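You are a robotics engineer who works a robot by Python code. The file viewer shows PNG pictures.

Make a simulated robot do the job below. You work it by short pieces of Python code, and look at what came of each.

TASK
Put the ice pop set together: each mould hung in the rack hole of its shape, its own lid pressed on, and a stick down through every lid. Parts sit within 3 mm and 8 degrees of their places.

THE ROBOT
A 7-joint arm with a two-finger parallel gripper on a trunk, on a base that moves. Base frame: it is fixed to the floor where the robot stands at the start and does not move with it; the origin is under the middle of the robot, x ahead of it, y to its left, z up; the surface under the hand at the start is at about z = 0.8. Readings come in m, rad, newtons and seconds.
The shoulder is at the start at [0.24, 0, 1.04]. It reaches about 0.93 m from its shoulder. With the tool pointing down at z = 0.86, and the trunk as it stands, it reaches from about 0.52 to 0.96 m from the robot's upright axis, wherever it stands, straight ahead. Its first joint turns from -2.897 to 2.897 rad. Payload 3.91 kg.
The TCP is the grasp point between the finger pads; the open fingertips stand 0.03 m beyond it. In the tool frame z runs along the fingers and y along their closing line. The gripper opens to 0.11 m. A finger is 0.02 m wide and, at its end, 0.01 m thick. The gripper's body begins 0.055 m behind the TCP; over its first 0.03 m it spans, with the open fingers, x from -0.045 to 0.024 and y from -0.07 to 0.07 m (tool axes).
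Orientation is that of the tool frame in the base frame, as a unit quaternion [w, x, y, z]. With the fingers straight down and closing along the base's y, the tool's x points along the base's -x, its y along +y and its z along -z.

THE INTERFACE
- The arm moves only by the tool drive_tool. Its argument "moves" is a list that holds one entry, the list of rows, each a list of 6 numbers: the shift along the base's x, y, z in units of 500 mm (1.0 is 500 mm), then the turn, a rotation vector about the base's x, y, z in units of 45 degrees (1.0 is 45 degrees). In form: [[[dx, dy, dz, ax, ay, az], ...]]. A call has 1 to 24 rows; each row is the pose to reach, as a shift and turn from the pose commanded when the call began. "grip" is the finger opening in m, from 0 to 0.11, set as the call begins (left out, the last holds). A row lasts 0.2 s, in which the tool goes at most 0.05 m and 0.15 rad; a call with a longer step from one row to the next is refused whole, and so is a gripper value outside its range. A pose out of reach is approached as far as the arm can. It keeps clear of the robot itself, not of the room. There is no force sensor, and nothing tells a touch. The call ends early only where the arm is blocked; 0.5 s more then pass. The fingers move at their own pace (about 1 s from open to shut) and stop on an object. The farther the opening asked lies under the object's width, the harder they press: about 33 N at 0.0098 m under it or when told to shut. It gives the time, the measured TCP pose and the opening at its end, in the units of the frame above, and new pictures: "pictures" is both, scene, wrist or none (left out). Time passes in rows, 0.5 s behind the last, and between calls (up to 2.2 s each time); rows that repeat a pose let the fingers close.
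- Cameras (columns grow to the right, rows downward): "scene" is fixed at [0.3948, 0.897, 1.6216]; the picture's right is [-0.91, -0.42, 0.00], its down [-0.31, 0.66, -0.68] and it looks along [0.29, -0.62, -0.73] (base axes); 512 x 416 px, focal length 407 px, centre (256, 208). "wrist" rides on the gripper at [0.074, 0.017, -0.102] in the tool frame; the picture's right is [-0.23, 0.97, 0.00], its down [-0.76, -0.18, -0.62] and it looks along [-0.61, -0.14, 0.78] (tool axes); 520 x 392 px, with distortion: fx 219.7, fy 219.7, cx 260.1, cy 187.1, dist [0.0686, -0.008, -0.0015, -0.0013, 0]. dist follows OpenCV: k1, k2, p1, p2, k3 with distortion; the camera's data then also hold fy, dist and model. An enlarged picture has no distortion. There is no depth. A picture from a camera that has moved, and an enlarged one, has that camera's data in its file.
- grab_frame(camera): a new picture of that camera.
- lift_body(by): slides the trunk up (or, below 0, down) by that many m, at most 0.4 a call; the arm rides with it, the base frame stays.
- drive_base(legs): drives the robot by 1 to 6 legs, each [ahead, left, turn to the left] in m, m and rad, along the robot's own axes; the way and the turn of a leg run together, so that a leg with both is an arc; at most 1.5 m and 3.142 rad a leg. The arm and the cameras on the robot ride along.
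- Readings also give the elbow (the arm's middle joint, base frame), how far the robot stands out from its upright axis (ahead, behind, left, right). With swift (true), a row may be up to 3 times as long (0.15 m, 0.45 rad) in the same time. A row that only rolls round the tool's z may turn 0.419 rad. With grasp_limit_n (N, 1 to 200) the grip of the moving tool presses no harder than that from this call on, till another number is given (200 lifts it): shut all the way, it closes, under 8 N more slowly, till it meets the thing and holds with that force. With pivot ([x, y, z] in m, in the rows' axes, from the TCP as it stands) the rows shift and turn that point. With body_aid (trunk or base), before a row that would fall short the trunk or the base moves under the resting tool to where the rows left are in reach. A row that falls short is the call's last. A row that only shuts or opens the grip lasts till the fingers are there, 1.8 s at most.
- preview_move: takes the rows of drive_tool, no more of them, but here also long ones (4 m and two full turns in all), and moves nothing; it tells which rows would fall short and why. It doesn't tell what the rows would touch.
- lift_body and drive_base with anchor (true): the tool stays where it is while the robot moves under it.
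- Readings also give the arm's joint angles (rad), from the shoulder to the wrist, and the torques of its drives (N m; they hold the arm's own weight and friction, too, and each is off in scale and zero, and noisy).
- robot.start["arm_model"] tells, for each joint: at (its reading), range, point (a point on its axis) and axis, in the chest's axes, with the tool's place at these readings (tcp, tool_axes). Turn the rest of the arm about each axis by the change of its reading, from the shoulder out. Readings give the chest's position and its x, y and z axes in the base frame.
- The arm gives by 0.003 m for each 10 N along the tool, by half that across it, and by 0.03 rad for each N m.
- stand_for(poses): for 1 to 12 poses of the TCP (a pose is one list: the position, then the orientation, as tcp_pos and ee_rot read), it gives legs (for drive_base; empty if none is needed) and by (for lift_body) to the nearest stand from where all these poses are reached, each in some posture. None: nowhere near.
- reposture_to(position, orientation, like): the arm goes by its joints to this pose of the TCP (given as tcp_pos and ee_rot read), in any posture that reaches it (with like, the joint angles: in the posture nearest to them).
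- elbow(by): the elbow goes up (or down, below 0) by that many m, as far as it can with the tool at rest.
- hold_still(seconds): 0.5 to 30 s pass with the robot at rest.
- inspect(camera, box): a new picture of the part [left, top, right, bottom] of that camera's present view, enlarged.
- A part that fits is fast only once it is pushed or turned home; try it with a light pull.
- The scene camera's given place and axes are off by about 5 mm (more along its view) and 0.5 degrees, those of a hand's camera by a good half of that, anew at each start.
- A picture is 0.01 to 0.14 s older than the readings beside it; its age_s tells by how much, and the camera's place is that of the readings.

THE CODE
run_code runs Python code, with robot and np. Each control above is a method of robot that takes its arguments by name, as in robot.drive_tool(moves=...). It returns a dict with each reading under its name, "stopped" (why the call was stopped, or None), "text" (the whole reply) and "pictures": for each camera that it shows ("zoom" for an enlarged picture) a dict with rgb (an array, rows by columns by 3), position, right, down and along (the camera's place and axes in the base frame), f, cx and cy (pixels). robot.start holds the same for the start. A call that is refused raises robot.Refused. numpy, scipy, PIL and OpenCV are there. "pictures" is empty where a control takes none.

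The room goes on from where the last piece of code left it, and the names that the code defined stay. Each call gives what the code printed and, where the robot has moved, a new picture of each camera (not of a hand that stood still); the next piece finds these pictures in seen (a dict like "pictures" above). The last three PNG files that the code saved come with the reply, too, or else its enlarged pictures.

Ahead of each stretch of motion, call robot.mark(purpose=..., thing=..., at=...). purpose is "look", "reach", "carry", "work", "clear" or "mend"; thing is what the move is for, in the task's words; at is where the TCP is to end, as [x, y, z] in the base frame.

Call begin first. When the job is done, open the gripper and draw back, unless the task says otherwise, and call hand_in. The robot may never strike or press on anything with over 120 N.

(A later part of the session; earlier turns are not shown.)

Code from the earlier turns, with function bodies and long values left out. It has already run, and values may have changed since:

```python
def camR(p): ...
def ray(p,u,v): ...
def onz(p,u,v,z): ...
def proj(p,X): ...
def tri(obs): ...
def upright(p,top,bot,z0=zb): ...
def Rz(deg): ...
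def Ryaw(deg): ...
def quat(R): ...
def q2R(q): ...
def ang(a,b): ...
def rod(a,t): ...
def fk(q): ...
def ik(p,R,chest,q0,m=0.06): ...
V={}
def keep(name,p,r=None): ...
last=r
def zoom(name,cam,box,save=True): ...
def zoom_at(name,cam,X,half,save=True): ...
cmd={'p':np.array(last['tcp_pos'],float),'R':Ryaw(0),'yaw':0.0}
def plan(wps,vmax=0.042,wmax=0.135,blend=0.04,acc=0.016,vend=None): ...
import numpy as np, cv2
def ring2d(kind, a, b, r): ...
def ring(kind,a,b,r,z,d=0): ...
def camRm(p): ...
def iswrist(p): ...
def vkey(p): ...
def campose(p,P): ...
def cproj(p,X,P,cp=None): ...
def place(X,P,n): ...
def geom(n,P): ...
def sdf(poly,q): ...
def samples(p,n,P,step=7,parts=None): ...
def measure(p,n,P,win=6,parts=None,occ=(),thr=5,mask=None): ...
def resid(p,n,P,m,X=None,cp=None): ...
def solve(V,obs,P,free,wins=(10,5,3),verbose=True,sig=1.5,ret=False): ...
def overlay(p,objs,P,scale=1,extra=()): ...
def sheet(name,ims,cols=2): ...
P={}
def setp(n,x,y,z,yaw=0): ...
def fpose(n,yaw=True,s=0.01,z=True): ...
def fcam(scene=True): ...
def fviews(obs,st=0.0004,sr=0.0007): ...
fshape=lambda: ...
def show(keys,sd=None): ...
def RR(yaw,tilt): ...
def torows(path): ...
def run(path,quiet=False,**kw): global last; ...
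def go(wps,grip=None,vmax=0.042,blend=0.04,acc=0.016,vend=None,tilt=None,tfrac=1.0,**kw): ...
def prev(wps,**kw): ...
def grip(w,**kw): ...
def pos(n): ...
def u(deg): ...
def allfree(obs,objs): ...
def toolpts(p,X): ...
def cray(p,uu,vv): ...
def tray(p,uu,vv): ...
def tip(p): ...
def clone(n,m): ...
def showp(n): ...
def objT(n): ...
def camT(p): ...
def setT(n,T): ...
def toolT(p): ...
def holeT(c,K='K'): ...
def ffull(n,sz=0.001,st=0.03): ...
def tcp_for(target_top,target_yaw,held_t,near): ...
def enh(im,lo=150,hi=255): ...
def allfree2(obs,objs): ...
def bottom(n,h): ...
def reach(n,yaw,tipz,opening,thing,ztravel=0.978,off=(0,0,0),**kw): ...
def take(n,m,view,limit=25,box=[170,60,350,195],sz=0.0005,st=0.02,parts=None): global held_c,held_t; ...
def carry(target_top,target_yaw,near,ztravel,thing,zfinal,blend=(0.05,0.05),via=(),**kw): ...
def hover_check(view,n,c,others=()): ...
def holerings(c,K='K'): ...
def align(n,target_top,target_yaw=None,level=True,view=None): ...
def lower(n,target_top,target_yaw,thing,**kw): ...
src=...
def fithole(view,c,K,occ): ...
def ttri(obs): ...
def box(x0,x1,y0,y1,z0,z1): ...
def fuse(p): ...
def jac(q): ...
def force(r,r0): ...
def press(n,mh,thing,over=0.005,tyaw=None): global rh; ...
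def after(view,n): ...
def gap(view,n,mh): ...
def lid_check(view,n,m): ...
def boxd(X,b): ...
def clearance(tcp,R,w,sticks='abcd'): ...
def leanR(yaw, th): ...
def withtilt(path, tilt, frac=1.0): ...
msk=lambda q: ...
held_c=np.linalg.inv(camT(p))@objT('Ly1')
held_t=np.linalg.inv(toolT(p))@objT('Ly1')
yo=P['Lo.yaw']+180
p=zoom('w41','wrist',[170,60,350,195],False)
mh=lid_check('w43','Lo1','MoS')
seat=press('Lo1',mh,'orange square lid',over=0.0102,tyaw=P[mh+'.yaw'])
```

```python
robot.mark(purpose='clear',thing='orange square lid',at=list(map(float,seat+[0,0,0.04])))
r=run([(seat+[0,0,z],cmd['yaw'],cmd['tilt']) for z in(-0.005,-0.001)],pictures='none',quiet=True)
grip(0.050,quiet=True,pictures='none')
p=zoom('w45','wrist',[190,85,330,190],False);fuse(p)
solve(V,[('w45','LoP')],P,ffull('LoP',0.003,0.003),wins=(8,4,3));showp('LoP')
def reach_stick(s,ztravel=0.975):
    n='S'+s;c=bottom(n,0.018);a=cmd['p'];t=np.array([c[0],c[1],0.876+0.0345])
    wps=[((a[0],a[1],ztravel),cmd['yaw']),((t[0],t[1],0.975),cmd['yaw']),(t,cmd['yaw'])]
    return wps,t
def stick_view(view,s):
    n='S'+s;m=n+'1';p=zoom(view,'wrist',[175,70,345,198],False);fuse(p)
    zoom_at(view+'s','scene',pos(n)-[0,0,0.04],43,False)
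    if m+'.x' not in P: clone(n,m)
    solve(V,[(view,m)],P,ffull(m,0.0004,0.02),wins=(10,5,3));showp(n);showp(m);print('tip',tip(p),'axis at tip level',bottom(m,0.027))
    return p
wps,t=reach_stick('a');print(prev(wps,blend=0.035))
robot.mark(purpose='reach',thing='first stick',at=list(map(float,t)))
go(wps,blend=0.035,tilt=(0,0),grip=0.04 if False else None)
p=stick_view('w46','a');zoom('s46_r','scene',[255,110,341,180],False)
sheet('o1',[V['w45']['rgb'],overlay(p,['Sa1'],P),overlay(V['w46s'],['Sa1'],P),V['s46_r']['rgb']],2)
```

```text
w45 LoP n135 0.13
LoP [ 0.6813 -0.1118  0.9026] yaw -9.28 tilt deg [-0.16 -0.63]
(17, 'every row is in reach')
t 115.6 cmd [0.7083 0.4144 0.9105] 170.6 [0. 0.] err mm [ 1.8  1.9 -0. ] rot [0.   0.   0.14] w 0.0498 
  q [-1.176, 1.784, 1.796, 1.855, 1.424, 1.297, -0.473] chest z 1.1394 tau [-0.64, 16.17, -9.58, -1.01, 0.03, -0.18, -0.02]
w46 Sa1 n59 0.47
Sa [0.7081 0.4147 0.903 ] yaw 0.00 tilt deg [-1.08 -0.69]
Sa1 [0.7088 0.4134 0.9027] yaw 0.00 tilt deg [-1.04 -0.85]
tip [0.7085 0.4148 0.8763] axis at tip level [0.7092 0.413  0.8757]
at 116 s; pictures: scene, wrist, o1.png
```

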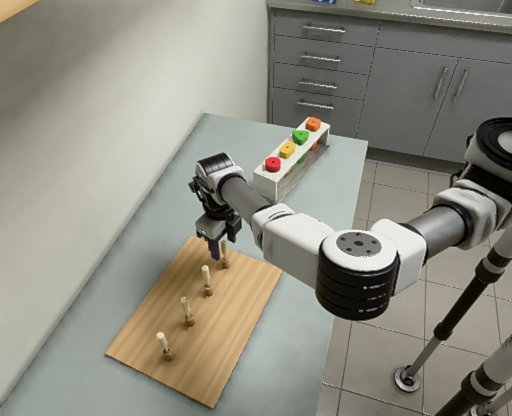

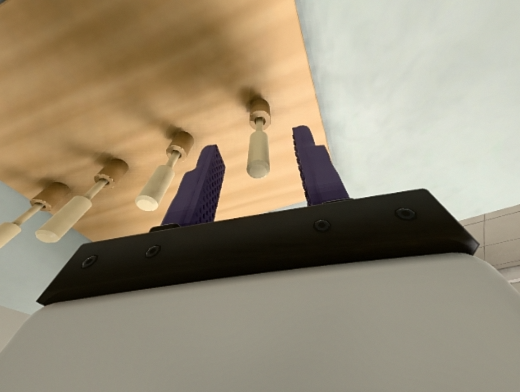

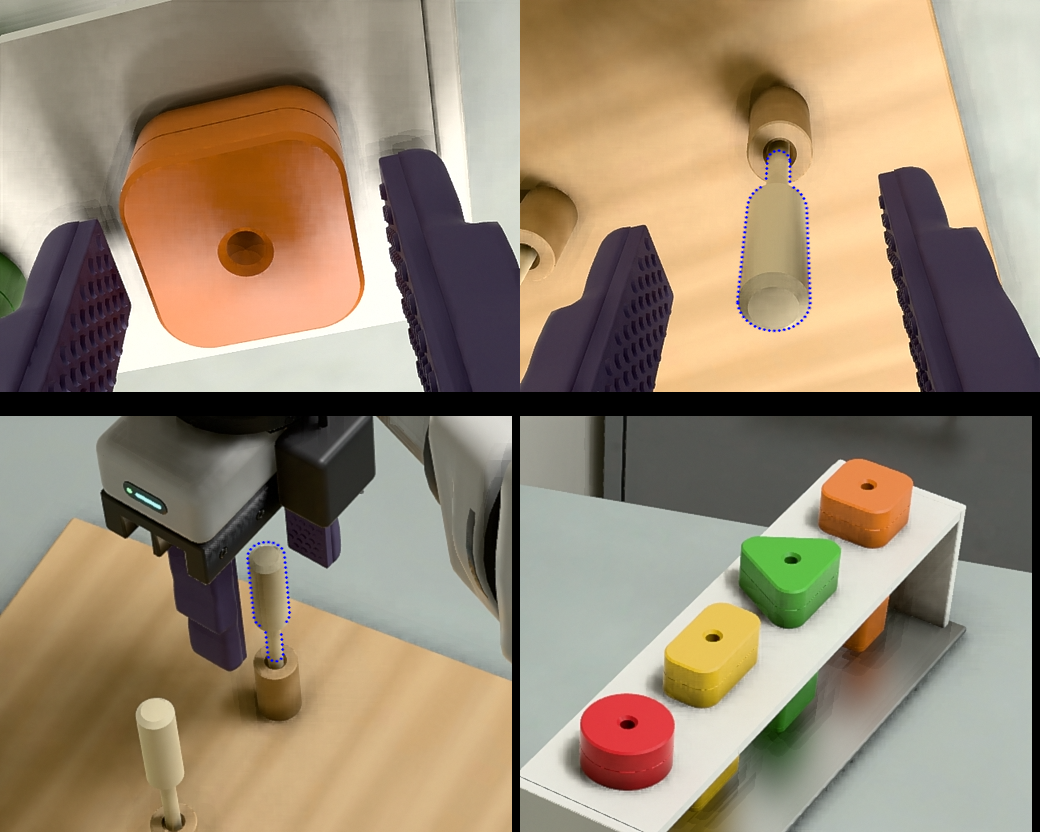

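```python
def conz(p,uu,vv,z):
    o,d=cray(p,uu,vv);return o+d*(z-o[2])/d[2]
src=src.replace("    elif t=='E':","    elif t=='B':\n        S=[np.vstack([ring('circ',P['B_r'],0,0,0),ring('circ',P['B_r'],0,0,-P['B_h'])])];Hs=[ring('circ',P['B_in'],0,0,0)]\n    elif t=='E':")
open('fitlib.py','w').write(src);exec(src)
P.update(B_r=0.009,B_h=0.029,B_in=0.0048)
c=conz(V['w46'],259,150,0.8345);setp('Ba1',*c)
sd=solve(V,[('w46','Ba1',{'occ':['Sa1']}),('w36','Ba1',{'occ':['Sa']})][:1],P,{'Ba1.x':(None,.002),'Ba1.y':(None,.002),'B_r':(None,.001),'B_in':(None,.001)},wins=(5,3));showp('Ba1');show(['B_r','B_in'])
sheet('o1',[overlay(V['w46'],['Ba1'],P,2)],1)
d=np.r_[(pos('Ba1')*0.7+bottom('Sa1',0.02)*0.3-tip(V['w46']))[:2],0];print(d)
assert np.linalg.norm(d)<0.004
go([(cmd['p']+d,cmd['yaw'])],grip=0.024,pictures='none',quiet=True)
grip(0.0,grasp_limit_n=20)
p=stick_view('w47','a')
sheet('o2',[overlay(p,['Sa1'],P),overlay(V['w47s'],['Sa1'],P)],2)
```

```text
w46 Ba1 n49 0.16
Ba1 [0.7107 0.4115 0.8345] yaw 0.00 tilt deg [0. 0.]
B_r 0.0089; B_in 0.0045
[ 0.0017 -0.0029  0.    ]
t 117.7 cmd [0.71   0.4115 0.9105] 170.6 [0. 0.] err mm [-0.1  0.8  1.2] rot [0.   0.   0.25] w 0.0129 
  q [-1.168, 1.784, 1.796, 1.854, 1.422, 1.297, -0.482] chest z 1.1394 tau [-0.19, 16.48, -9.83, -0.78, -0.05, -0.07, -0.01]
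w47 Sa1 n31 0.41
Sa [0.7081 0.4147 0.903 ] yaw 0.00 tilt deg [-1.08 -0.69]
Sa1 [0.7094 0.4128 0.9027] yaw 0.00 tilt deg [-1.52 -0.39]
tip [0.7097 0.4113 0.8766] axis at tip level [0.7096 0.4121 0.8757]
at 118 s; pictures: scene, wrist, o1.png, o2.png
```

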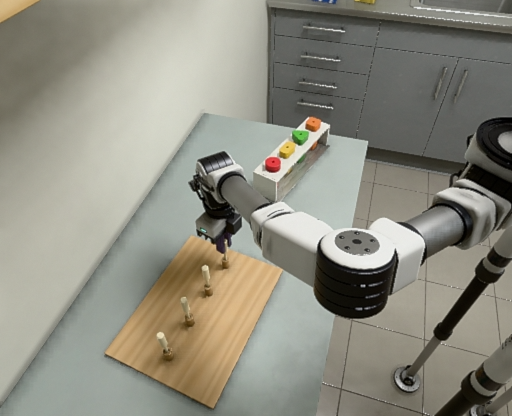

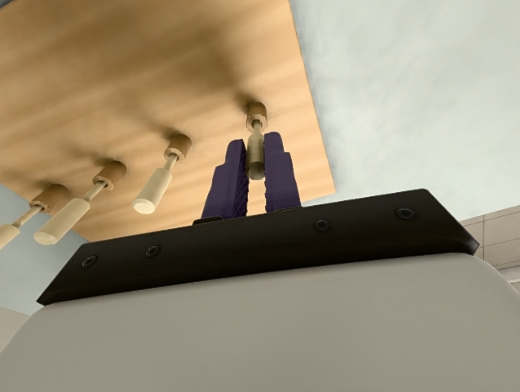

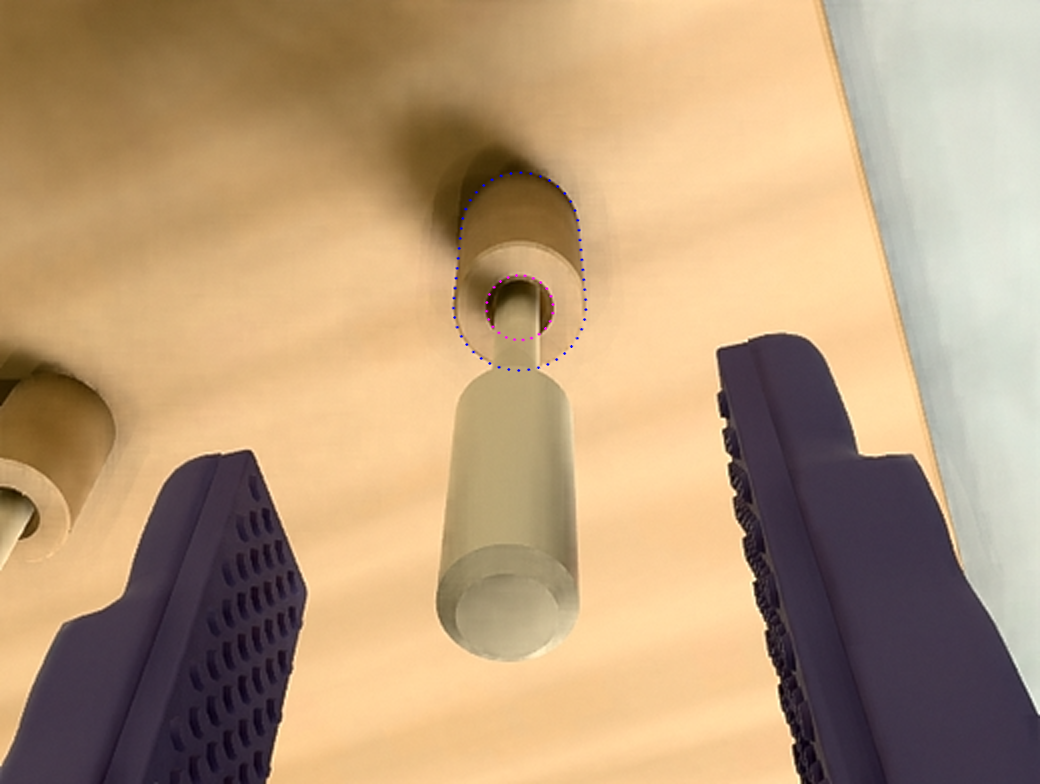

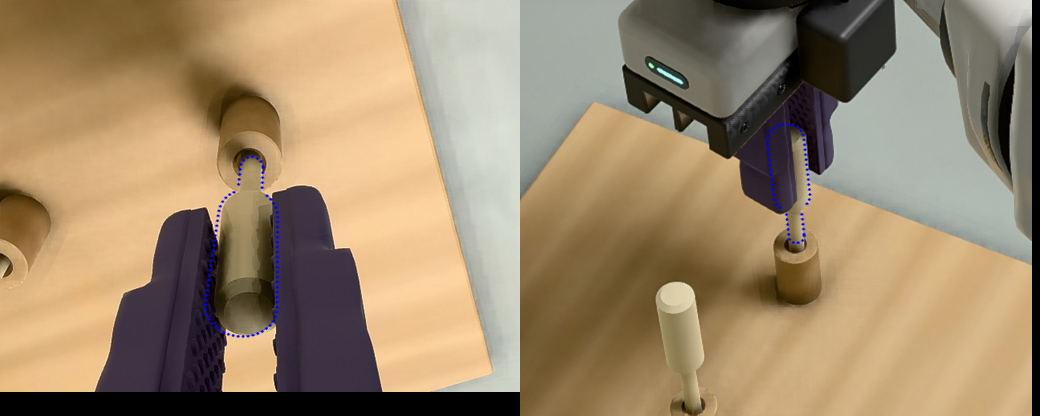

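```python
p=zoom('w47z','wrist',[205,103,315,186],False)
P['S_ch']=0.0018
src=src.replace("        Hs=[]\n    elif t=='B'","        Hs=[ring('circ',a-c2,0,0,0)]\n    elif t=='B'")
src=src.replace("ring('circ',a,0,0,-h+c2),ring('circ',a,0,0,-h,-c2)","ring('circ',a,0,0,-h+P.get('S_c3',0.001)),ring('circ',a,0,0,-h,-P.get('S_c3',0.001))")
src=src.replace("if np.any((pr[:,2]<-8)&(pr[:,1]>4)): continue","if purple and np.any((pr[:,2]<-8)&(pr[:,1]>4)): continue").replace("frac=0.25):","frac=0.25,purple=True):")
open('fitlib.py','w').write(src);exec(src)
clone('Sa','Sa0');P['Sa0.x']=0.7088;P['Sa0.y']=0.4134
sd=solve(V,[('w46','Sa0',{'thr':2})],P,{**ffull('Sa0',0.0003,0.01),'S_ch':(None,0.001),'S_h':(None,0.0005),'S_c3':(0.001,0.0005)},wins=(4,3));showp('Sa0');show(['S_ch','S_h','S_c3'])
clone('Sa1','Sa2');P['Sa2.y']=0.4113;P['Sa2.rx']=0.
sd=solve(V,[('w47z','Sa2',{'thr':2,'purple':False})],P,ffull('Sa2',0.0003,0.02),wins=(5,3));showp('Sa2');print(sd)
sheet('o1',[overlay(V['w46'],['Sa0'],P,2),overlay(p,['Sa2'],P,2)],2)
```

```text
w46 Sa0 n84 0.30
Sa0 [0.7082 0.4137 0.903 ] yaw 0.00 tilt deg [-1.24 -1.29]
S_ch 0.0020; S_h 0.0396; S_c3 0.0008
w47z Sa2 n99 0.46
Sa2 [0.7082 0.4115 0.9026] yaw 0.00 tilt deg [-0.2  -1.35]
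{'Sa2.x': np.float64(0.00018126865128401074), 'Sa2.y': np.float64(9.311462495970415e-05), 'Sa2.z': np.float64(0.00026456462154396187), 'Sa2.rx': np.float64(0.0019375244856618889), 'Sa2.ry': np.float64(0.0031138307121175786)}
at 118 s; pictures: none, as the robot has not moved
```

View /workdir/runs/start0/o1.png

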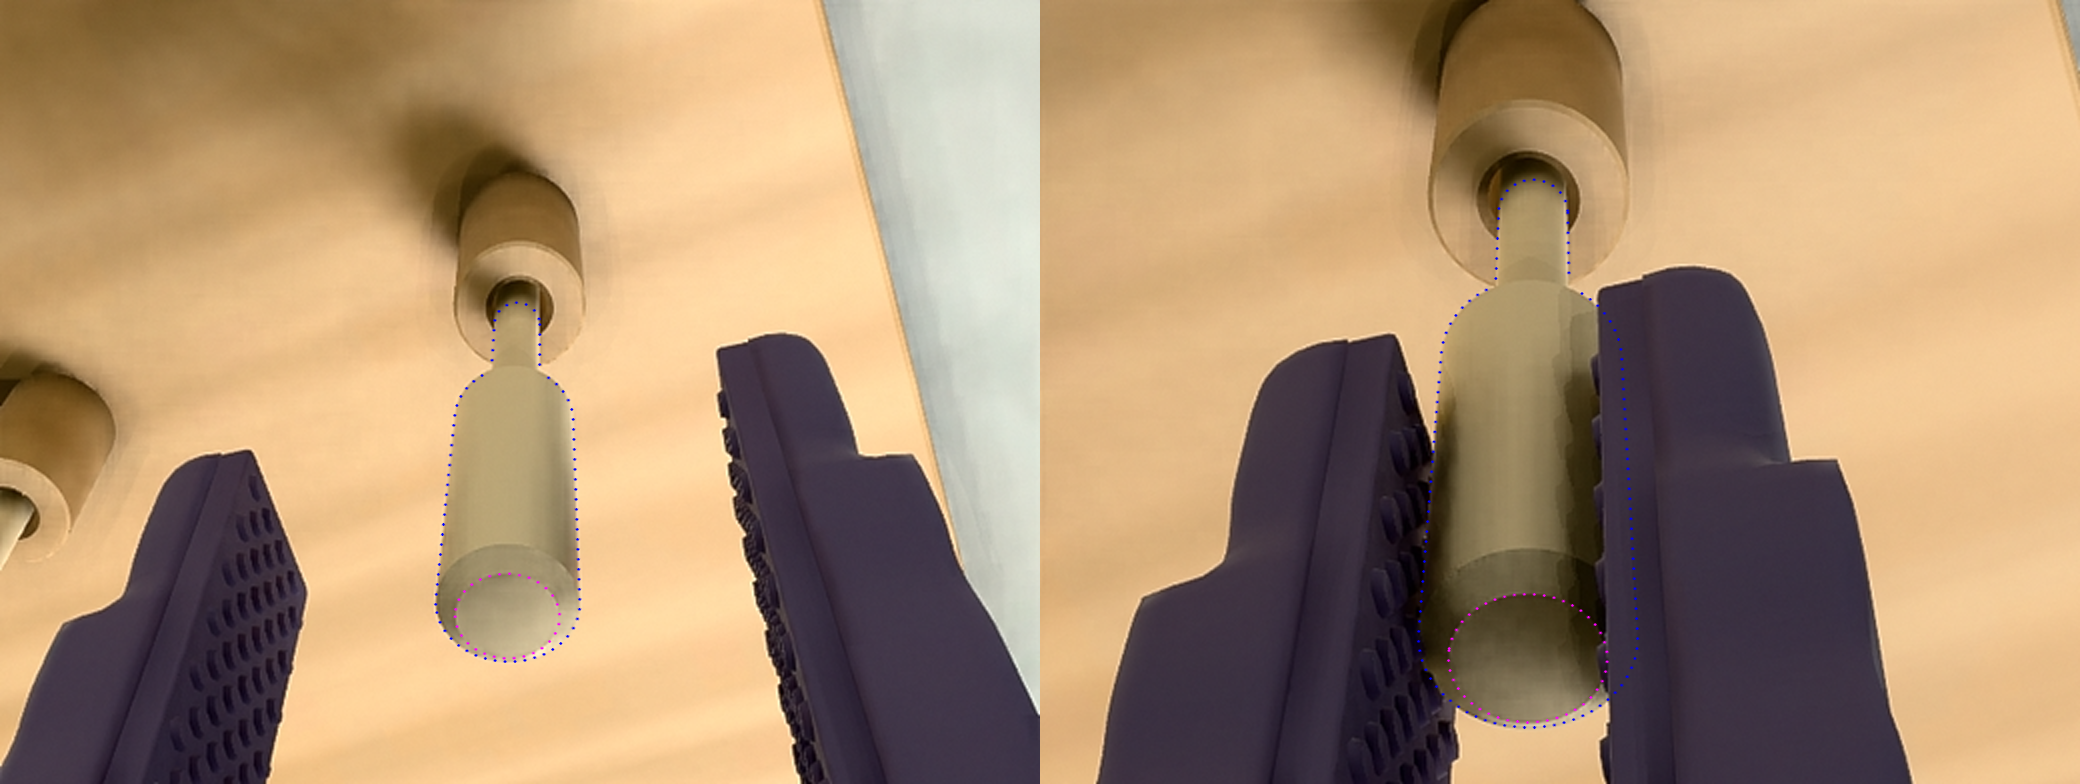

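```python
SL=0.098
def carry_stick(m,view,lid,thing):
    global held_c,held_t
    p=V[view];held_c=np.linalg.inv(camT(p))@objT(m)
    tipnow=bottom(m,SL);a=cmd['p'].copy()
    t=a+(pos(lid)*[1,1,0]+[0,0,0.9027+0.009]-tipnow);zt=t[2]+0.016
    wps=[((a[0],a[1],zt),cmd['yaw']),((t[0],t[1],zt),cmd['yaw']),(t,cmd['yaw'])]
    pv=prev(wps,blend=[0.07,0.03]);print(pv);assert 'every row is in reach' in pv[1]
    robot.mark(purpose='carry',thing=thing,at=list(map(float,t-[0,0,0.067])))
    return go(wps,blend=[0.07,0.03],acc=0.014)
carry_stick('Sa2','w47z','LoP','first stick')
p=zoom('w48','wrist',[205,55,315,138],False);fuse(p);zoom('w48z','wrist',[205,103,315,186],False)
setT('Sa2',camT(p)@held_c);P['Sa2.len']=SL;showp('Sa2')
zoom_at('s48','scene',pos('LoP')+[0,0,0.03],43,False)
sheet('o1',[overlay(V[v],['Sa2','LoP'],P) for v in('w48','w48z','s48')]+[V[v]['rgb'] for v in('w48','w48z','s48')],3)
```

```text
(18, 'every row is in reach')
t 121.7 cmd [ 0.6808 -0.1115  1.0176] 170.6 [0. 0.] err mm [ 0.4  0.2 -0.9] rot [0.   0.   0.25] w 0.0128 
  q [0.024, 1.848, 1.684, 1.401, 1.279, 1.508, -1.239] chest z 1.1397 tau [-0.65, 19.58, -9.66, -1.67, 0.13, -0.1, -0.05]
Sa2 [ 0.6791 -0.112   1.0086] yaw 0.01 tilt deg [-0.24 -1.43]
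at 122 s; pictures: scene, wrist, o1.png
```

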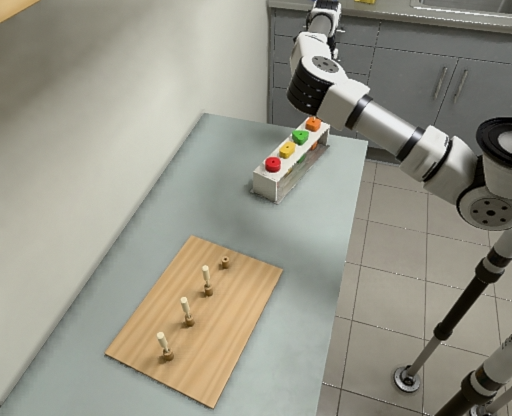

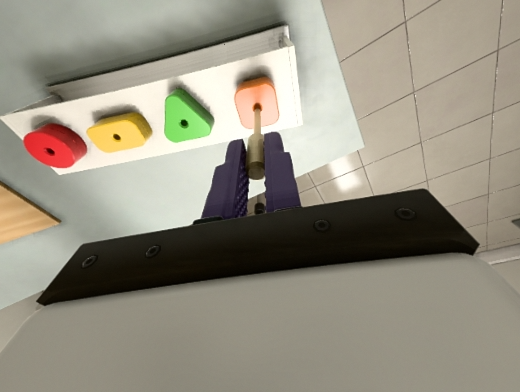

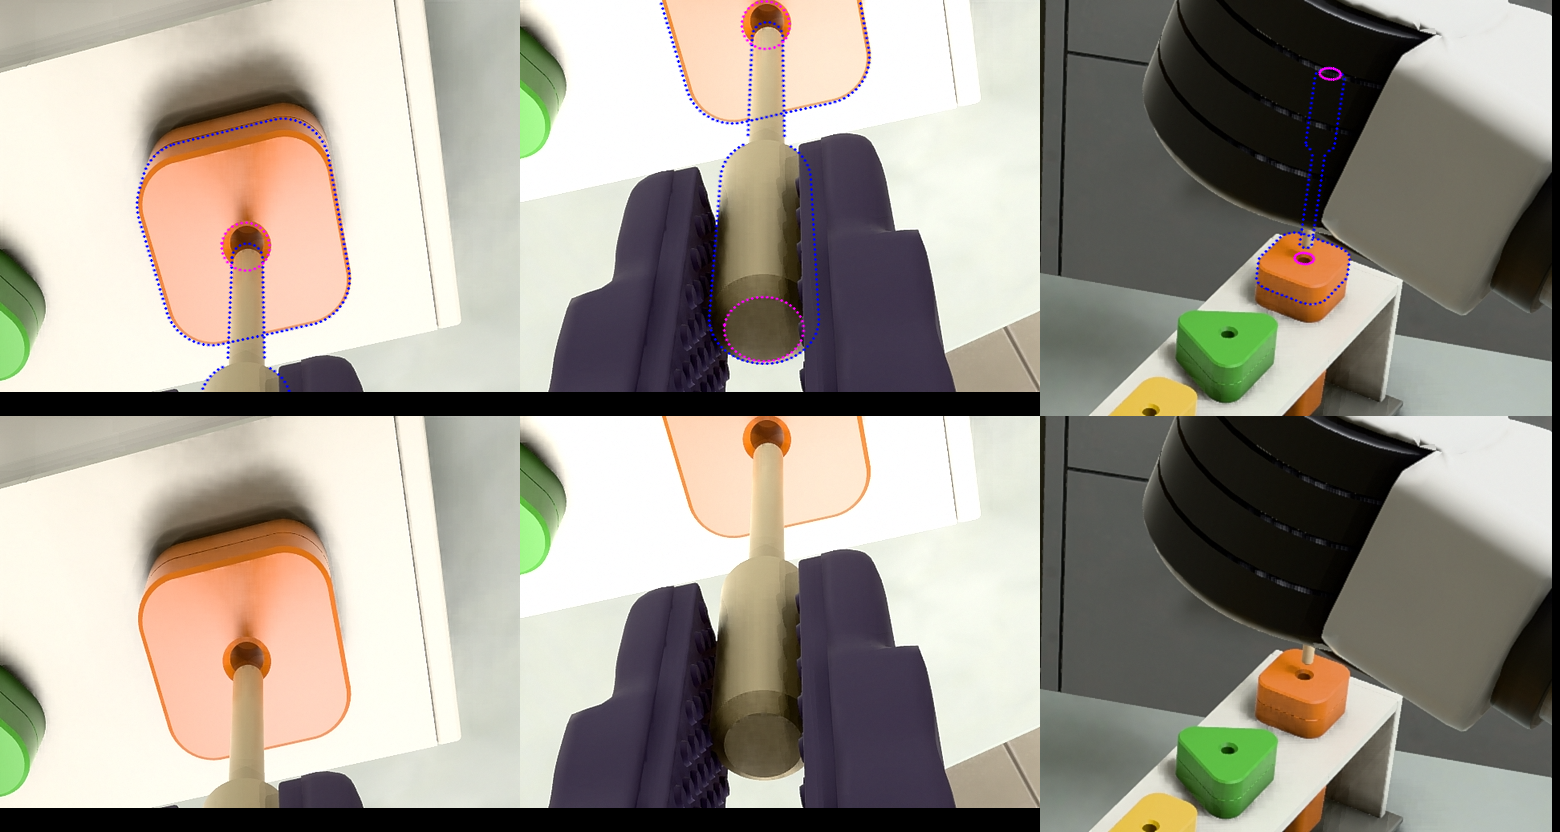

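```python
src=src.replace("ring('circ',P['S_r2'],0,0,-P.get(n+'.len',0.066))]","ring('circ',P['S_r2'],0,0,-P.get(n+'.len',0.066)+P.get('S_c4',0.0008)),ring('circ',P['S_r2']-P.get('S_c4',0.0008),0,0,-P.get(n+'.len',0.066))]")
src=src.replace("        Hs=[ring('circ',P['L_hole'],0,0,0)]","        Hs=[ring('circ',P['L_hole'],0,0,0)]\n        if P.get(n+'.on'): S=[np.vstack([S[0],ring(k,a,b,r,-0.023),ring(k,a,b,r,-0.0232,-ch)])]")
open('fitlib.py','w').write(src);exec(src)
def fitlid(view,lid,new,occ,z=0.9027):
    clone(lid,new);P[new+'.on']=1;P[new+'.rx']=P[new+'.ry']=0.;P[new+'.z']=z
    fr=fpose(new,s=0.003,z=False)
    if new+'.yaw' in fr: fr[new+'.yaw']=(None,1)
    solve(V,[(view,new,{'occ':occ})],P,fr,wins=(8,4,3));showp(new)
fitlid('w48','LoP','LoW',['Sa2']);fitlid('s48','LoP','LoC',['Sa2'])
q=dict(V['s48']);q['position']=np.array(q['position'])+(pos('LoW')-pos('LoC'));V['s48b']=q
sd=solve(V,[('w48','Sa2',{'thr':2,'parts':[1]}),('w48z','Sa2',{'thr':2,'purple':False}),('s48b','Sa2',{'parts':[1],'mask':lambda q:q[1]>231})],P,{**ffull('Sa2',0.0003,0.02),'Sa2.len':(None,0.004)},wins=(5,3))
showp('Sa2');print(P['Sa2.len'],sd);print('tip',bottom('Sa2',P['Sa2.len']),'hole',pos('LoW'))
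sheet('o1',[overlay(V['w48'],['Sa2','LoW'],P,3)[500:1100,450:1050],overlay(V['s48b'],['Sa2','LoW'],P,6)[1250:1850,1280:1880],cv2.resize(V['s48']['rgb'],None,fx=6,fy=6,interpolation=cv2.INTER_CUBIC)[1250:1850,1280:1880]],3)
```

```text
w48 LoW n117 0.12
LoW [ 0.6816 -0.1122  0.9027] yaw -9.23 tilt deg [0. 0.]
s48 LoC n64 0.33
LoC [ 0.6812 -0.1118  0.9027] yaw -9.13 tilt deg [0. 0.]
w48 Sa2 n35 0.50 | w48z Sa2 n128 0.30 | s48b Sa2 n6 0.16
Sa2 [ 0.6791 -0.1119  1.0086] yaw 0.01 tilt deg [-0.16 -1.02]
0.09800812664912706 {'Sa2.x': np.float64(0.00016625542128565388), 'Sa2.y': np.float64(8.481213871082524e-05), 'Sa2.z': np.float64(0.0002463315332526547), 'Sa2.rx': np.float64(0.0013521845984019178), 'Sa2.ry': np.float64(0.0026141982377709838), 'Sa2.len': np.float64(0.0005878436015466908)}
tip [ 0.6809 -0.1122  0.9106] hole [ 0.6816 -0.1122  0.9027]
at 122 s; pictures: o1.png
```

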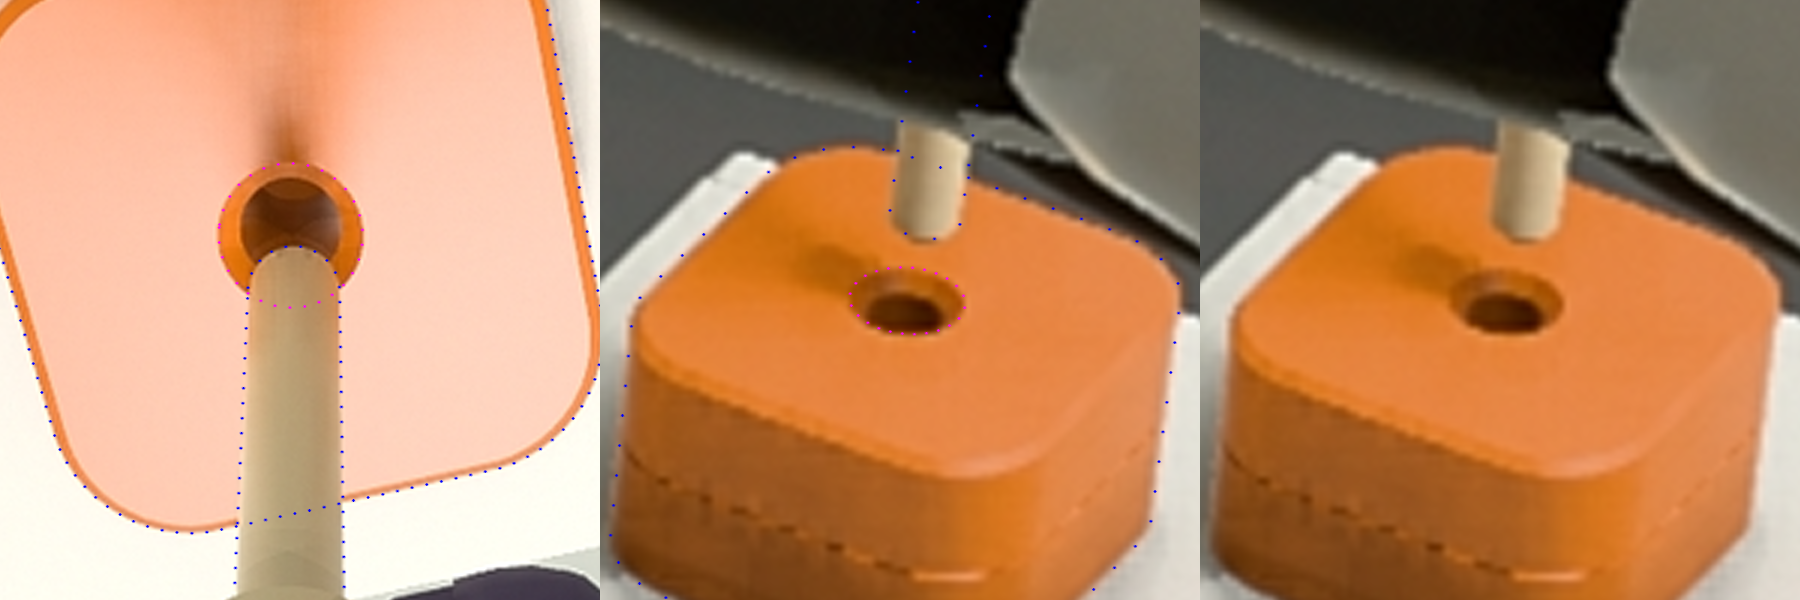

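```python
def insert(m,lid,thing,over=0.002):
    global rh
    rh=last
    t,yw,tl=align(m,pos(lid)+[0,0,0.0396]);a=cmd['p'].copy();print('shift mm',(t-a)*1e3,tl)
    robot.mark(purpose='work',thing=thing,at=list(map(float,t)))
    D=a[2]-t[2]
    path=[(np.array([a[0]+(t[0]-a[0])*f,a[1]+(t[1]-a[1])*f,a[2]-dz]),yw,cmd['tilt']+(tl-cmd['tilt'])*f) for f,dz in[(0.6,0.001),(1,0.003),(1,0.006),(1,0.010),(1,0.015)]]
    for dz in np.linspace(0.015,D-0.007,6)[1:].tolist()+[D-0.002,D+over]: path.append((np.array([t[0],t[1],a[2]-dz]),yw,np.array(tl)))
    r=run(path);print('force on tool',force(r,rh));return t
seat=insert('Sa2','LoW','first stick')
def stick_after(view,m,lid):
    p=zoom(view,'wrist',[195,85,325,183],False);setT(m,camT(p)@held_c);showp(m);P[m+'.len']=0.041
    sheet('o1',[p['rgb'],overlay(p,[m,lid],P)],2)
stick_after('w49','Sa2','LoW')
```

```text
shift mm [  2.5834  -0.278  -66.3606] [0.1605 1.018 ]
t 124.4 cmd [ 0.6834 -0.1118  0.9492] 170.6 [0.1605 1.018 ] err mm [-0.4  0.1  0.2] rot [0.3  0.89 0.25] w 0.0128 
  q [0.035, 1.759, 1.756, 1.401, 1.339, 1.431, -1.241] chest z 1.1397 tau [-0.46, 19.32, -9.19, -0.99, 0.02, -0.19, -0.04]
force on tool [0.5064 0.3573 1.1262]
Sa2 [ 0.6819 -0.1129  0.9416] yaw 0.04 tilt deg [ 0.14 -0.47]
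at 124 s; pictures: scene, wrist, o1.png
```

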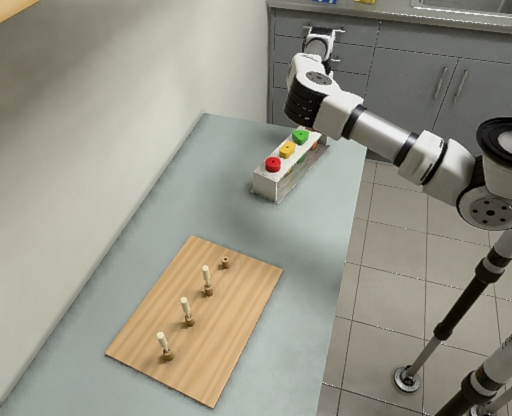

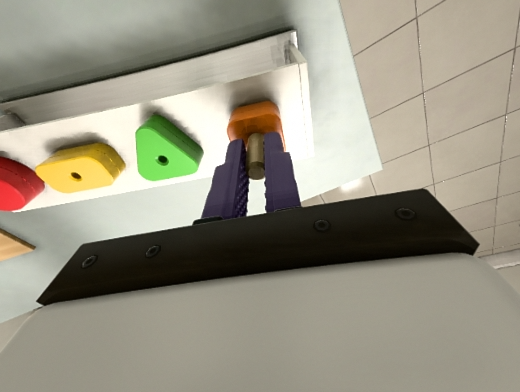

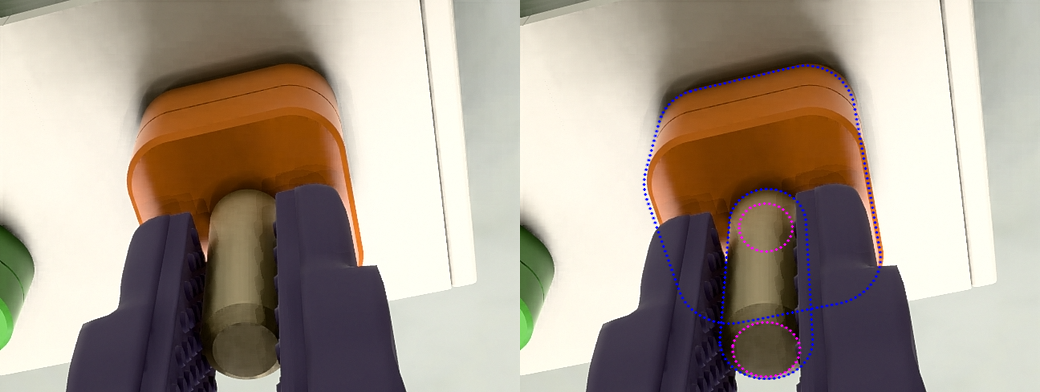

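```python
r=run([(seat+[0,0,-0.0055],cmd['yaw'],cmd['tilt'])],pictures='none');print(force(r,rh))
stick_after('w50','Sa2','LoW')
```

```text
t 124.7 cmd [ 0.6834 -0.1118  0.9457] 170.6 [0.1605 1.018 ] err mm [-0.5  0.2  3.7] rot [0.17 0.68 0.14] w 0.0128 
  q [0.035, 1.758, 1.756, 1.403, 1.34, 1.429, -1.241] chest z 1.1399 tau [-0.05, 15.81, -6.68, -0.4, -0.04, -0.2, 0.02]
[0.9247 0.5526 8.3288]
Sa2 [ 0.6818 -0.1129  0.9416] yaw 0.05 tilt deg [ 0.05 -0.58]
at 125 s; pictures: scene, wrist, o1.png
```

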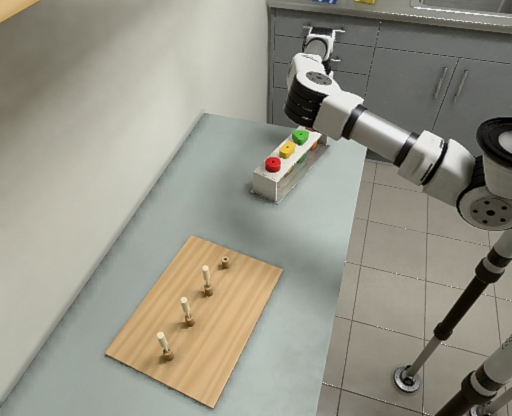

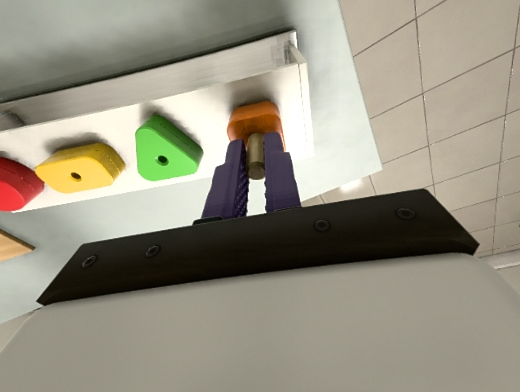

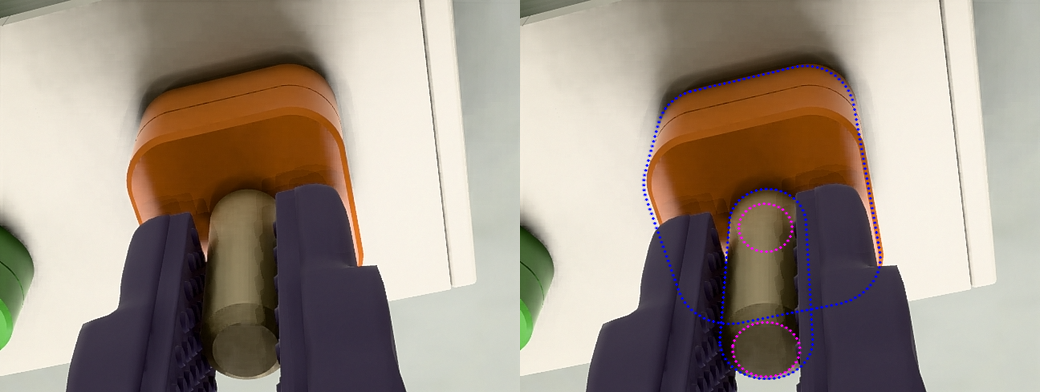

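```python
for s in 'abcd':
    setp('B'+s,*(bottom('S'+s,0.068)*[1,1,0]+[0,0,0.8345]))
    solve(V,[('s44'+s,'B'+s,{'occ':['S'+s]})],P,fpose('B'+s,yaw=False,z=False),wins=(6,4,3),verbose=False);showp('B'+s)
boff=np.array([0.7100,0.4115,0])-pos('Ba')*[1,1,0];print(boff)
def next_stick(s,thing,prevthing,view):
    robot.mark(purpose='clear',thing=prevthing,at=list(map(float,cmd['p']+[0,0,0.055])))
    grip(0.040,quiet=True,pictures='none')
    n='S'+s;a=cmd['p'];c=pos('B'+s)+boff;c[0]=0.5*c[0]+0.5*bottom(n,0.018)[0];t=np.array([c[0],c[1],0.9105])
    wps=[((a[0],a[1],1.01),cmd['yaw']),((t[0],t[1],0.975),cmd['yaw']),(t,cmd['yaw'])]
    pv=prev(wps,blend=[0.024,0.035]);print(pv);assert 'every row is in reach' in pv[1]
    robot.mark(purpose='reach',thing=thing,at=list(map(float,t)))
    go(wps,blend=[0.024,0.035],tilt=(0,0))
    p=zoom(view,'wrist',[175,70,345,198],False);fuse(p);m=n+'1';clone(n,m);b='B'+s+'1';clone('B'+s,b)
    solve(V,[(view,m,{'thr':2})],P,ffull(m,0.0004,0.01),wins=(12,6,3));showp(n);showp(m)
    solve(V,[(view,b,{'occ':[m]})],P,fpose(b,yaw=False,z=False),wins=(8,4,3));showp(b);print('tip',tip(p))
    zoom(view+'r','scene',[255,95,341,165],False)
    sheet('o1',[overlay(p,[m,b],P),V[view+'r']['rgb']],2)
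next_stick('b','second stick','first stick','w51')
```

```text
Ba [0.7092 0.4134 0.8345] yaw 0.00 tilt deg [0. 0.]
Bb [0.7089 0.4964 0.8345] yaw 0.00 tilt deg [0. 0.]
Bc [0.7086 0.5793 0.8345] yaw 0.00 tilt deg [0. 0.]
Bd [0.7084 0.6621 0.8345] yaw 0.00 tilt deg [0. 0.]
[ 0.0008 -0.0019  0.    ]
(20, 'every row is in reach')
t 130.2 cmd [0.7101 0.4944 0.9105] 170.6 [0. 0.] err mm [ 0.5 -0.2 -0. ] rot [ 0.11 -0.01  0.14] w 0.0398 
  q [-1.281, 1.702, 1.738, 1.742, 1.471, 1.386, -0.279] chest z 1.1369 tau [-0.22, 16.87, -9.77, -1.08, 0.08, -0.1, 0.05]
w51 Sb1 n81 0.20
Sb [0.7108 0.4941 0.903 ] yaw 0.00 tilt deg [1.03 0.96]
Sb1 [0.71   0.4932 0.9029] yaw 0.00 tilt deg [0.93 0.48]
w51 Bb1 n44 0.15
Bb1 [0.7093 0.4947 0.8345] yaw 0.00 tilt deg [0. 0.]
tip [0.7096 0.494  0.8761]
at 130 s; pictures: scene, wrist, o1.png
```

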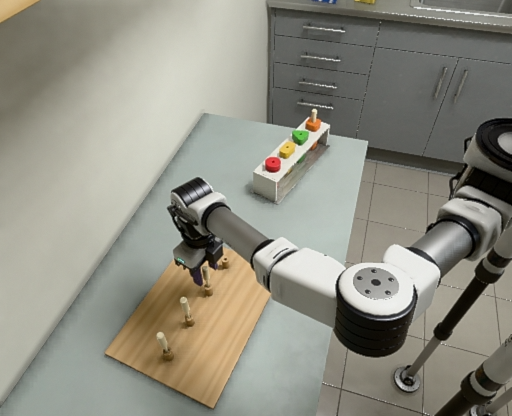

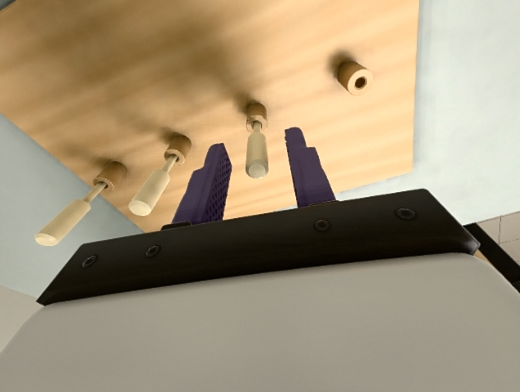

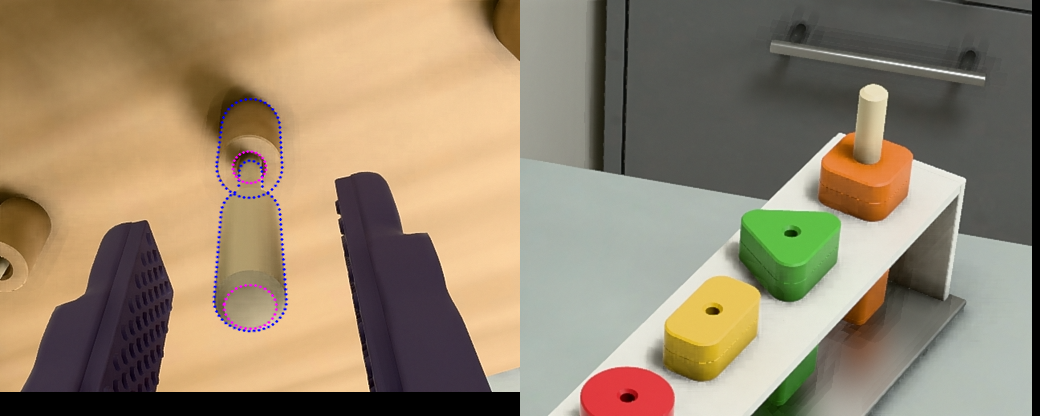

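```python
def take_stick(s,view):
    grip(0.0,grasp_limit_n=20,pictures='none')
    assert 0.010<last['gripper_width']<0.0155
    p=zoom(view,'wrist',[205,103,315,186],False);fuse(p);m='S'+s+'2';clone('S'+s+'1',m);P[m+'.y']=tip(p)[1]+0.0002;P[m+'.rx']=0.
    solve(V,[(view,m,{'thr':2,'purple':False})],P,ffull(m,0.0003,0.01),wins=(6,3));showp(m);return m
def stick_hover(view,m,lid):
    p=zoom(view,'wrist',[205,55,315,138],False);fuse(p);zoom(view+'z','wrist',[205,103,315,186],False)
    setT(m,camT(p)@held_c);P[m+'.len']=SL;showp(m)
    zoom_at(view+'s','scene',pos(lid)+[0,0,0.02],43,False)
    lw=lid[:2]+'W';fitlid(view,lid,lw,[m])
    solve(V,[(view,m,{'thr':2,'parts':[1]}),(view+'z',m,{'thr':2,'purple':False})],P,ffull(m,0.0003,0.02),wins=(5,3))
    showp(m);print('tip',bottom(m,SL),'hole',pos(lw))
    sheet('o1',[overlay(V[view],[m,lw],P),overlay(V[view+'z'],[m],P),overlay(V[view+'s'],[m,lw],P)],3)
    return lw
m=take_stick('b','w52')
carry_stick(m,'w52','LgP','second stick')
lw=stick_hover('w53',m,'LgP')
```

```text
t 132.0 cmd [0.7101 0.4944 0.9105] 170.6 [0. 0.] err mm [ 0.6 -0.1 -0.3] rot [ 0.11 -0.01  0.14] w 0.0132 
  q [-1.281, 1.7, 1.738, 1.742, 1.471, 1.386, -0.279] chest z 1.1369 tau [-0.1, 17.75, -10.41, -0.68, 0.0, -0.07, -0.01]
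w52 Sb2 n106 0.29
Sb2 [0.71   0.4938 0.9031] yaw 0.00 tilt deg [0.3  0.39]
(18, 'every row is in reach')
t 136.0 cmd [ 0.6944 -0.0354  1.0171] 170.6 [0. 0.] err mm [ 0.7  1.  -0.3] rot [ 0.11 -0.01  0.14] w 0.0131 
  q [-0.18, 1.895, 1.689, 1.566, 1.244, 1.461, -1.187] chest z 1.1396 tau [-0.56, 17.47, -9.75, -2.15, 0.07, -0.17, 0.07]
Sb2 [ 0.6943 -0.0357  1.01  ] yaw 0.05 tilt deg [0.32 0.4 ]
w53 LgW n125 0.22
LgW [ 0.6946 -0.0373  0.9027] yaw -8.96 tilt deg [0. 0.]
w53 Sb2 n34 0.54 | w53z Sb2 n124 0.26
Sb2 [ 0.6944 -0.0357  1.0101] yaw 0.05 tilt deg [0.29 0.65]
tip [ 0.6933 -0.0352  0.9121] hole [ 0.6946 -0.0373  0.9027]
at 136 s; pictures: scene, wrist, o1.png
```

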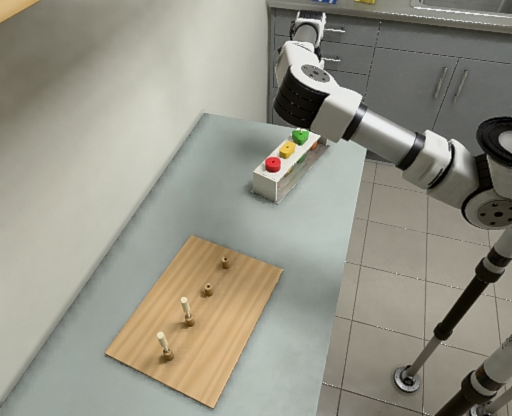

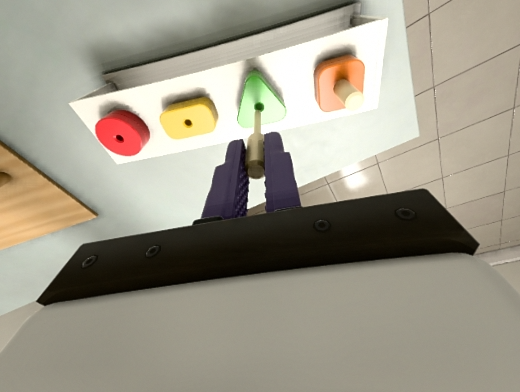

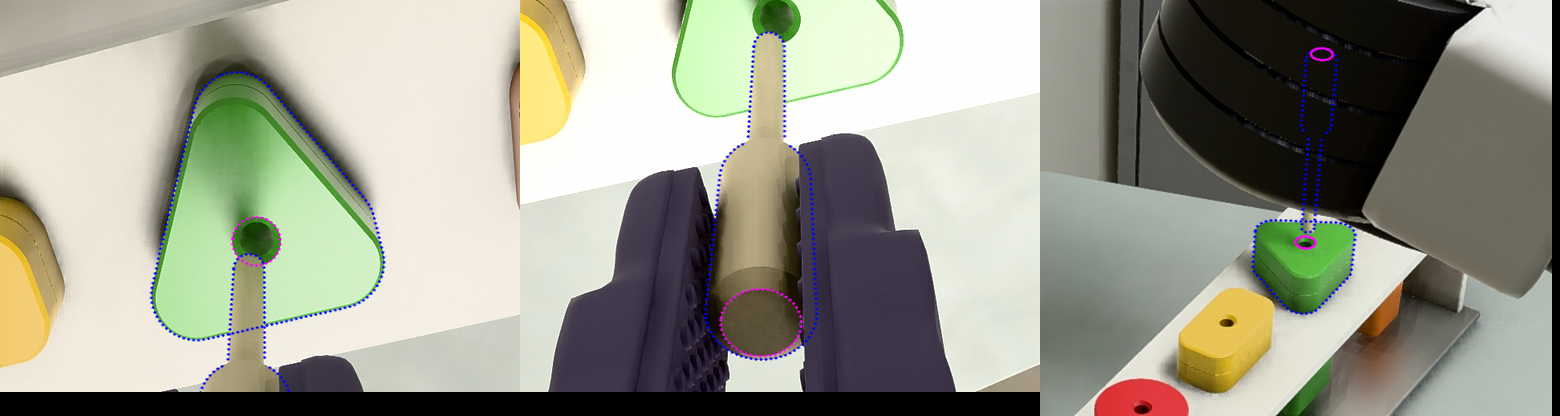

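```python
seat=insert(m,lw,'second stick',over=0.0045)
stick_after('w54',m,lw)
```

```text
shift mm [  0.0863  -1.5295 -67.7661] [-0.2932 -0.6478]
t 138.7 cmd [ 0.6945 -0.037   0.9448] 170.6 [-0.2932 -0.6478] err mm [-0.1 -0.1  3.7] rot [-0.3  -0.89  0.14] w 0.0131 
  q [-0.166, 1.813, 1.778, 1.599, 1.342, 1.356, -1.222] chest z 1.1397 tau [-0.13, 13.63, -5.75, -0.63, 0.03, -0.38, -0.04]
force on tool [ 0.022   0.998  10.8099]
Sb2 [ 0.6941 -0.0387  0.9418] yaw 0.03 tilt deg [-0.01 -0.5 ]
at 139 s; pictures: scene, wrist, o1.png
```

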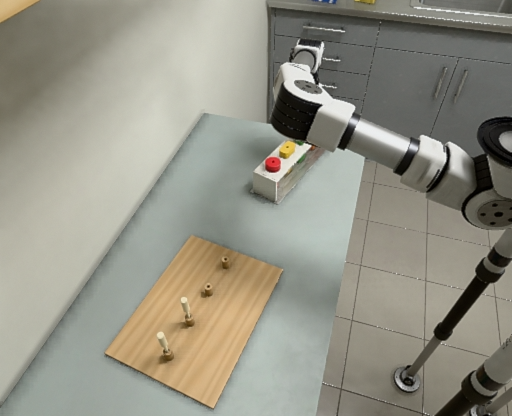

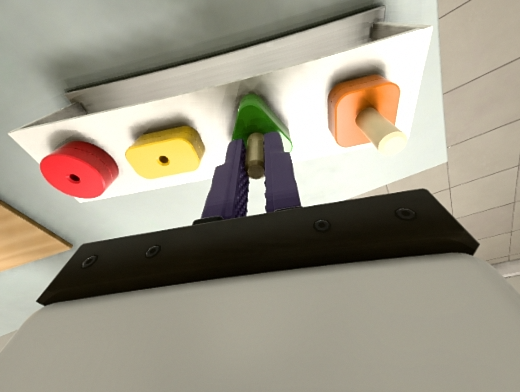

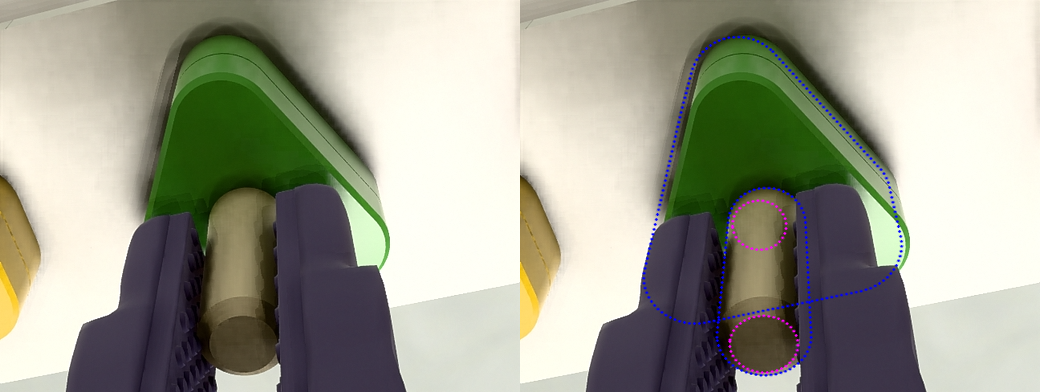

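```python
next_stick('c','third stick','second stick','w55')
```

```text
(20, 'every row is in reach')
t 144.2 cmd [0.7101 0.5774 0.9105] 170.6 [0. 0.] err mm [ 0.2  0.  -0.8] rot [ 0.1  -0.12  0.14] w 0.04 
  q [-1.335, 1.712, 1.773, 1.587, 1.431, 1.367, -0.059] chest z 1.1386 tau [-0.37, 19.12, -9.63, -0.45, 0.0, -0.12, 0.01]
w55 Sc1 n82 0.20
Sc [0.7113 0.5798 0.903 ] yaw 0.00 tilt deg [-0.61  1.43]
Sc1 [0.7108 0.5791 0.903 ] yaw 0.00 tilt deg [-0.67  0.8 ]
w55 Bc1 n44 0.17
Bc1 [0.7095 0.578  0.8345] yaw 0.00 tilt deg [0. 0.]
tip [0.7095 0.5769 0.8757]
at 144 s; pictures: scene, wrist, o1.png
```

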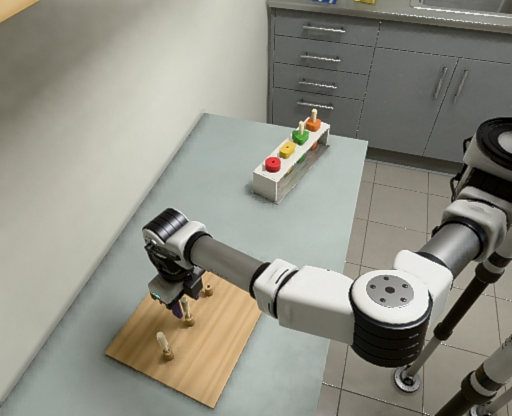

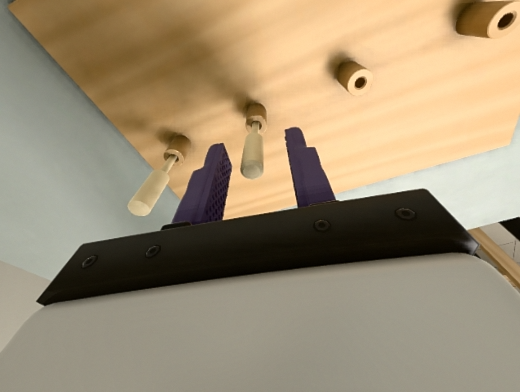

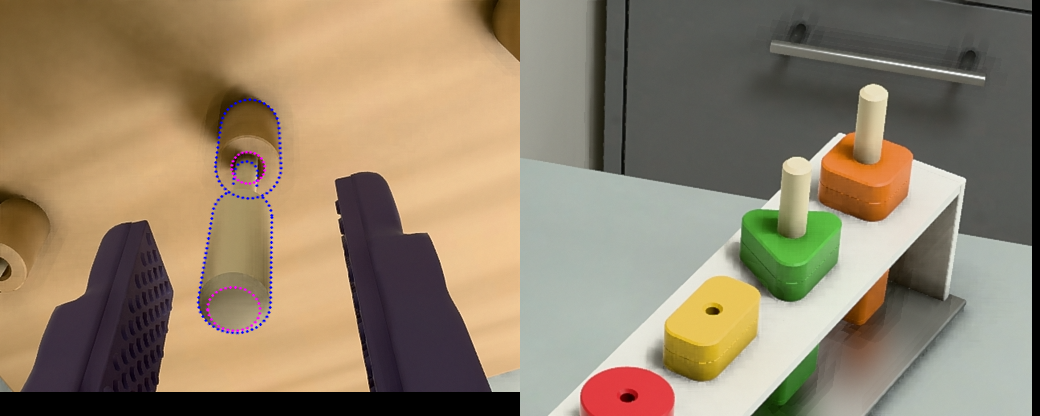

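```python
m=take_stick('c','w56')
carry_stick(m,'w56','LyP','third stick')
lw=stick_hover('w57',m,'LyP')
```

```text
t 146.2 cmd [0.7101 0.5774 0.9105] 170.6 [0. 0.] err mm [ 0.2  0.3 -0.8] rot [ 0.22 -0.13  0.14] w 0.0131 
  q [-1.335, 1.714, 1.775, 1.587, 1.433, 1.365, -0.059] chest z 1.1385 tau [-0.38, 18.61, -10.12, -1.18, -0.1, -0.1, 0.07]
w56 Sc2 n80 1.24
Sc2 [0.7101 0.5773 0.903 ] yaw 0.00 tilt deg [-0.36  0.21]
(18, 'every row is in reach')
t 150.2 cmd [0.7058 0.0372 1.0172] 170.6 [0. 0.] err mm [-0.3 -0.7  0.3] rot [ 0.22 -0.13  0.14] w 0.0131 
  q [-0.365, 1.892, 1.651, 1.679, 1.26, 1.463, -1.122] chest z 1.1376 tau [-0.56, 16.88, -9.99, -1.83, 0.1, -0.12, -0.01]
Sc2 [0.7062 0.0368 1.0102] yaw -0.11 tilt deg [-0.45  0.22]
w57 LyW n122 0.20
LyW [0.7064 0.0368 0.9027] yaw 80.72 tilt deg [0. 0.]
w57 Sc2 n34 0.60 | w57z Sc2 n124 0.32
Sc2 [0.7055 0.0366 1.0102] yaw -0.11 tilt deg [0.13 0.21]
tip [0.7051 0.0368 0.9122] hole [0.7064 0.0368 0.9027]
at 150 s; pictures: scene, wrist, o1.png
```

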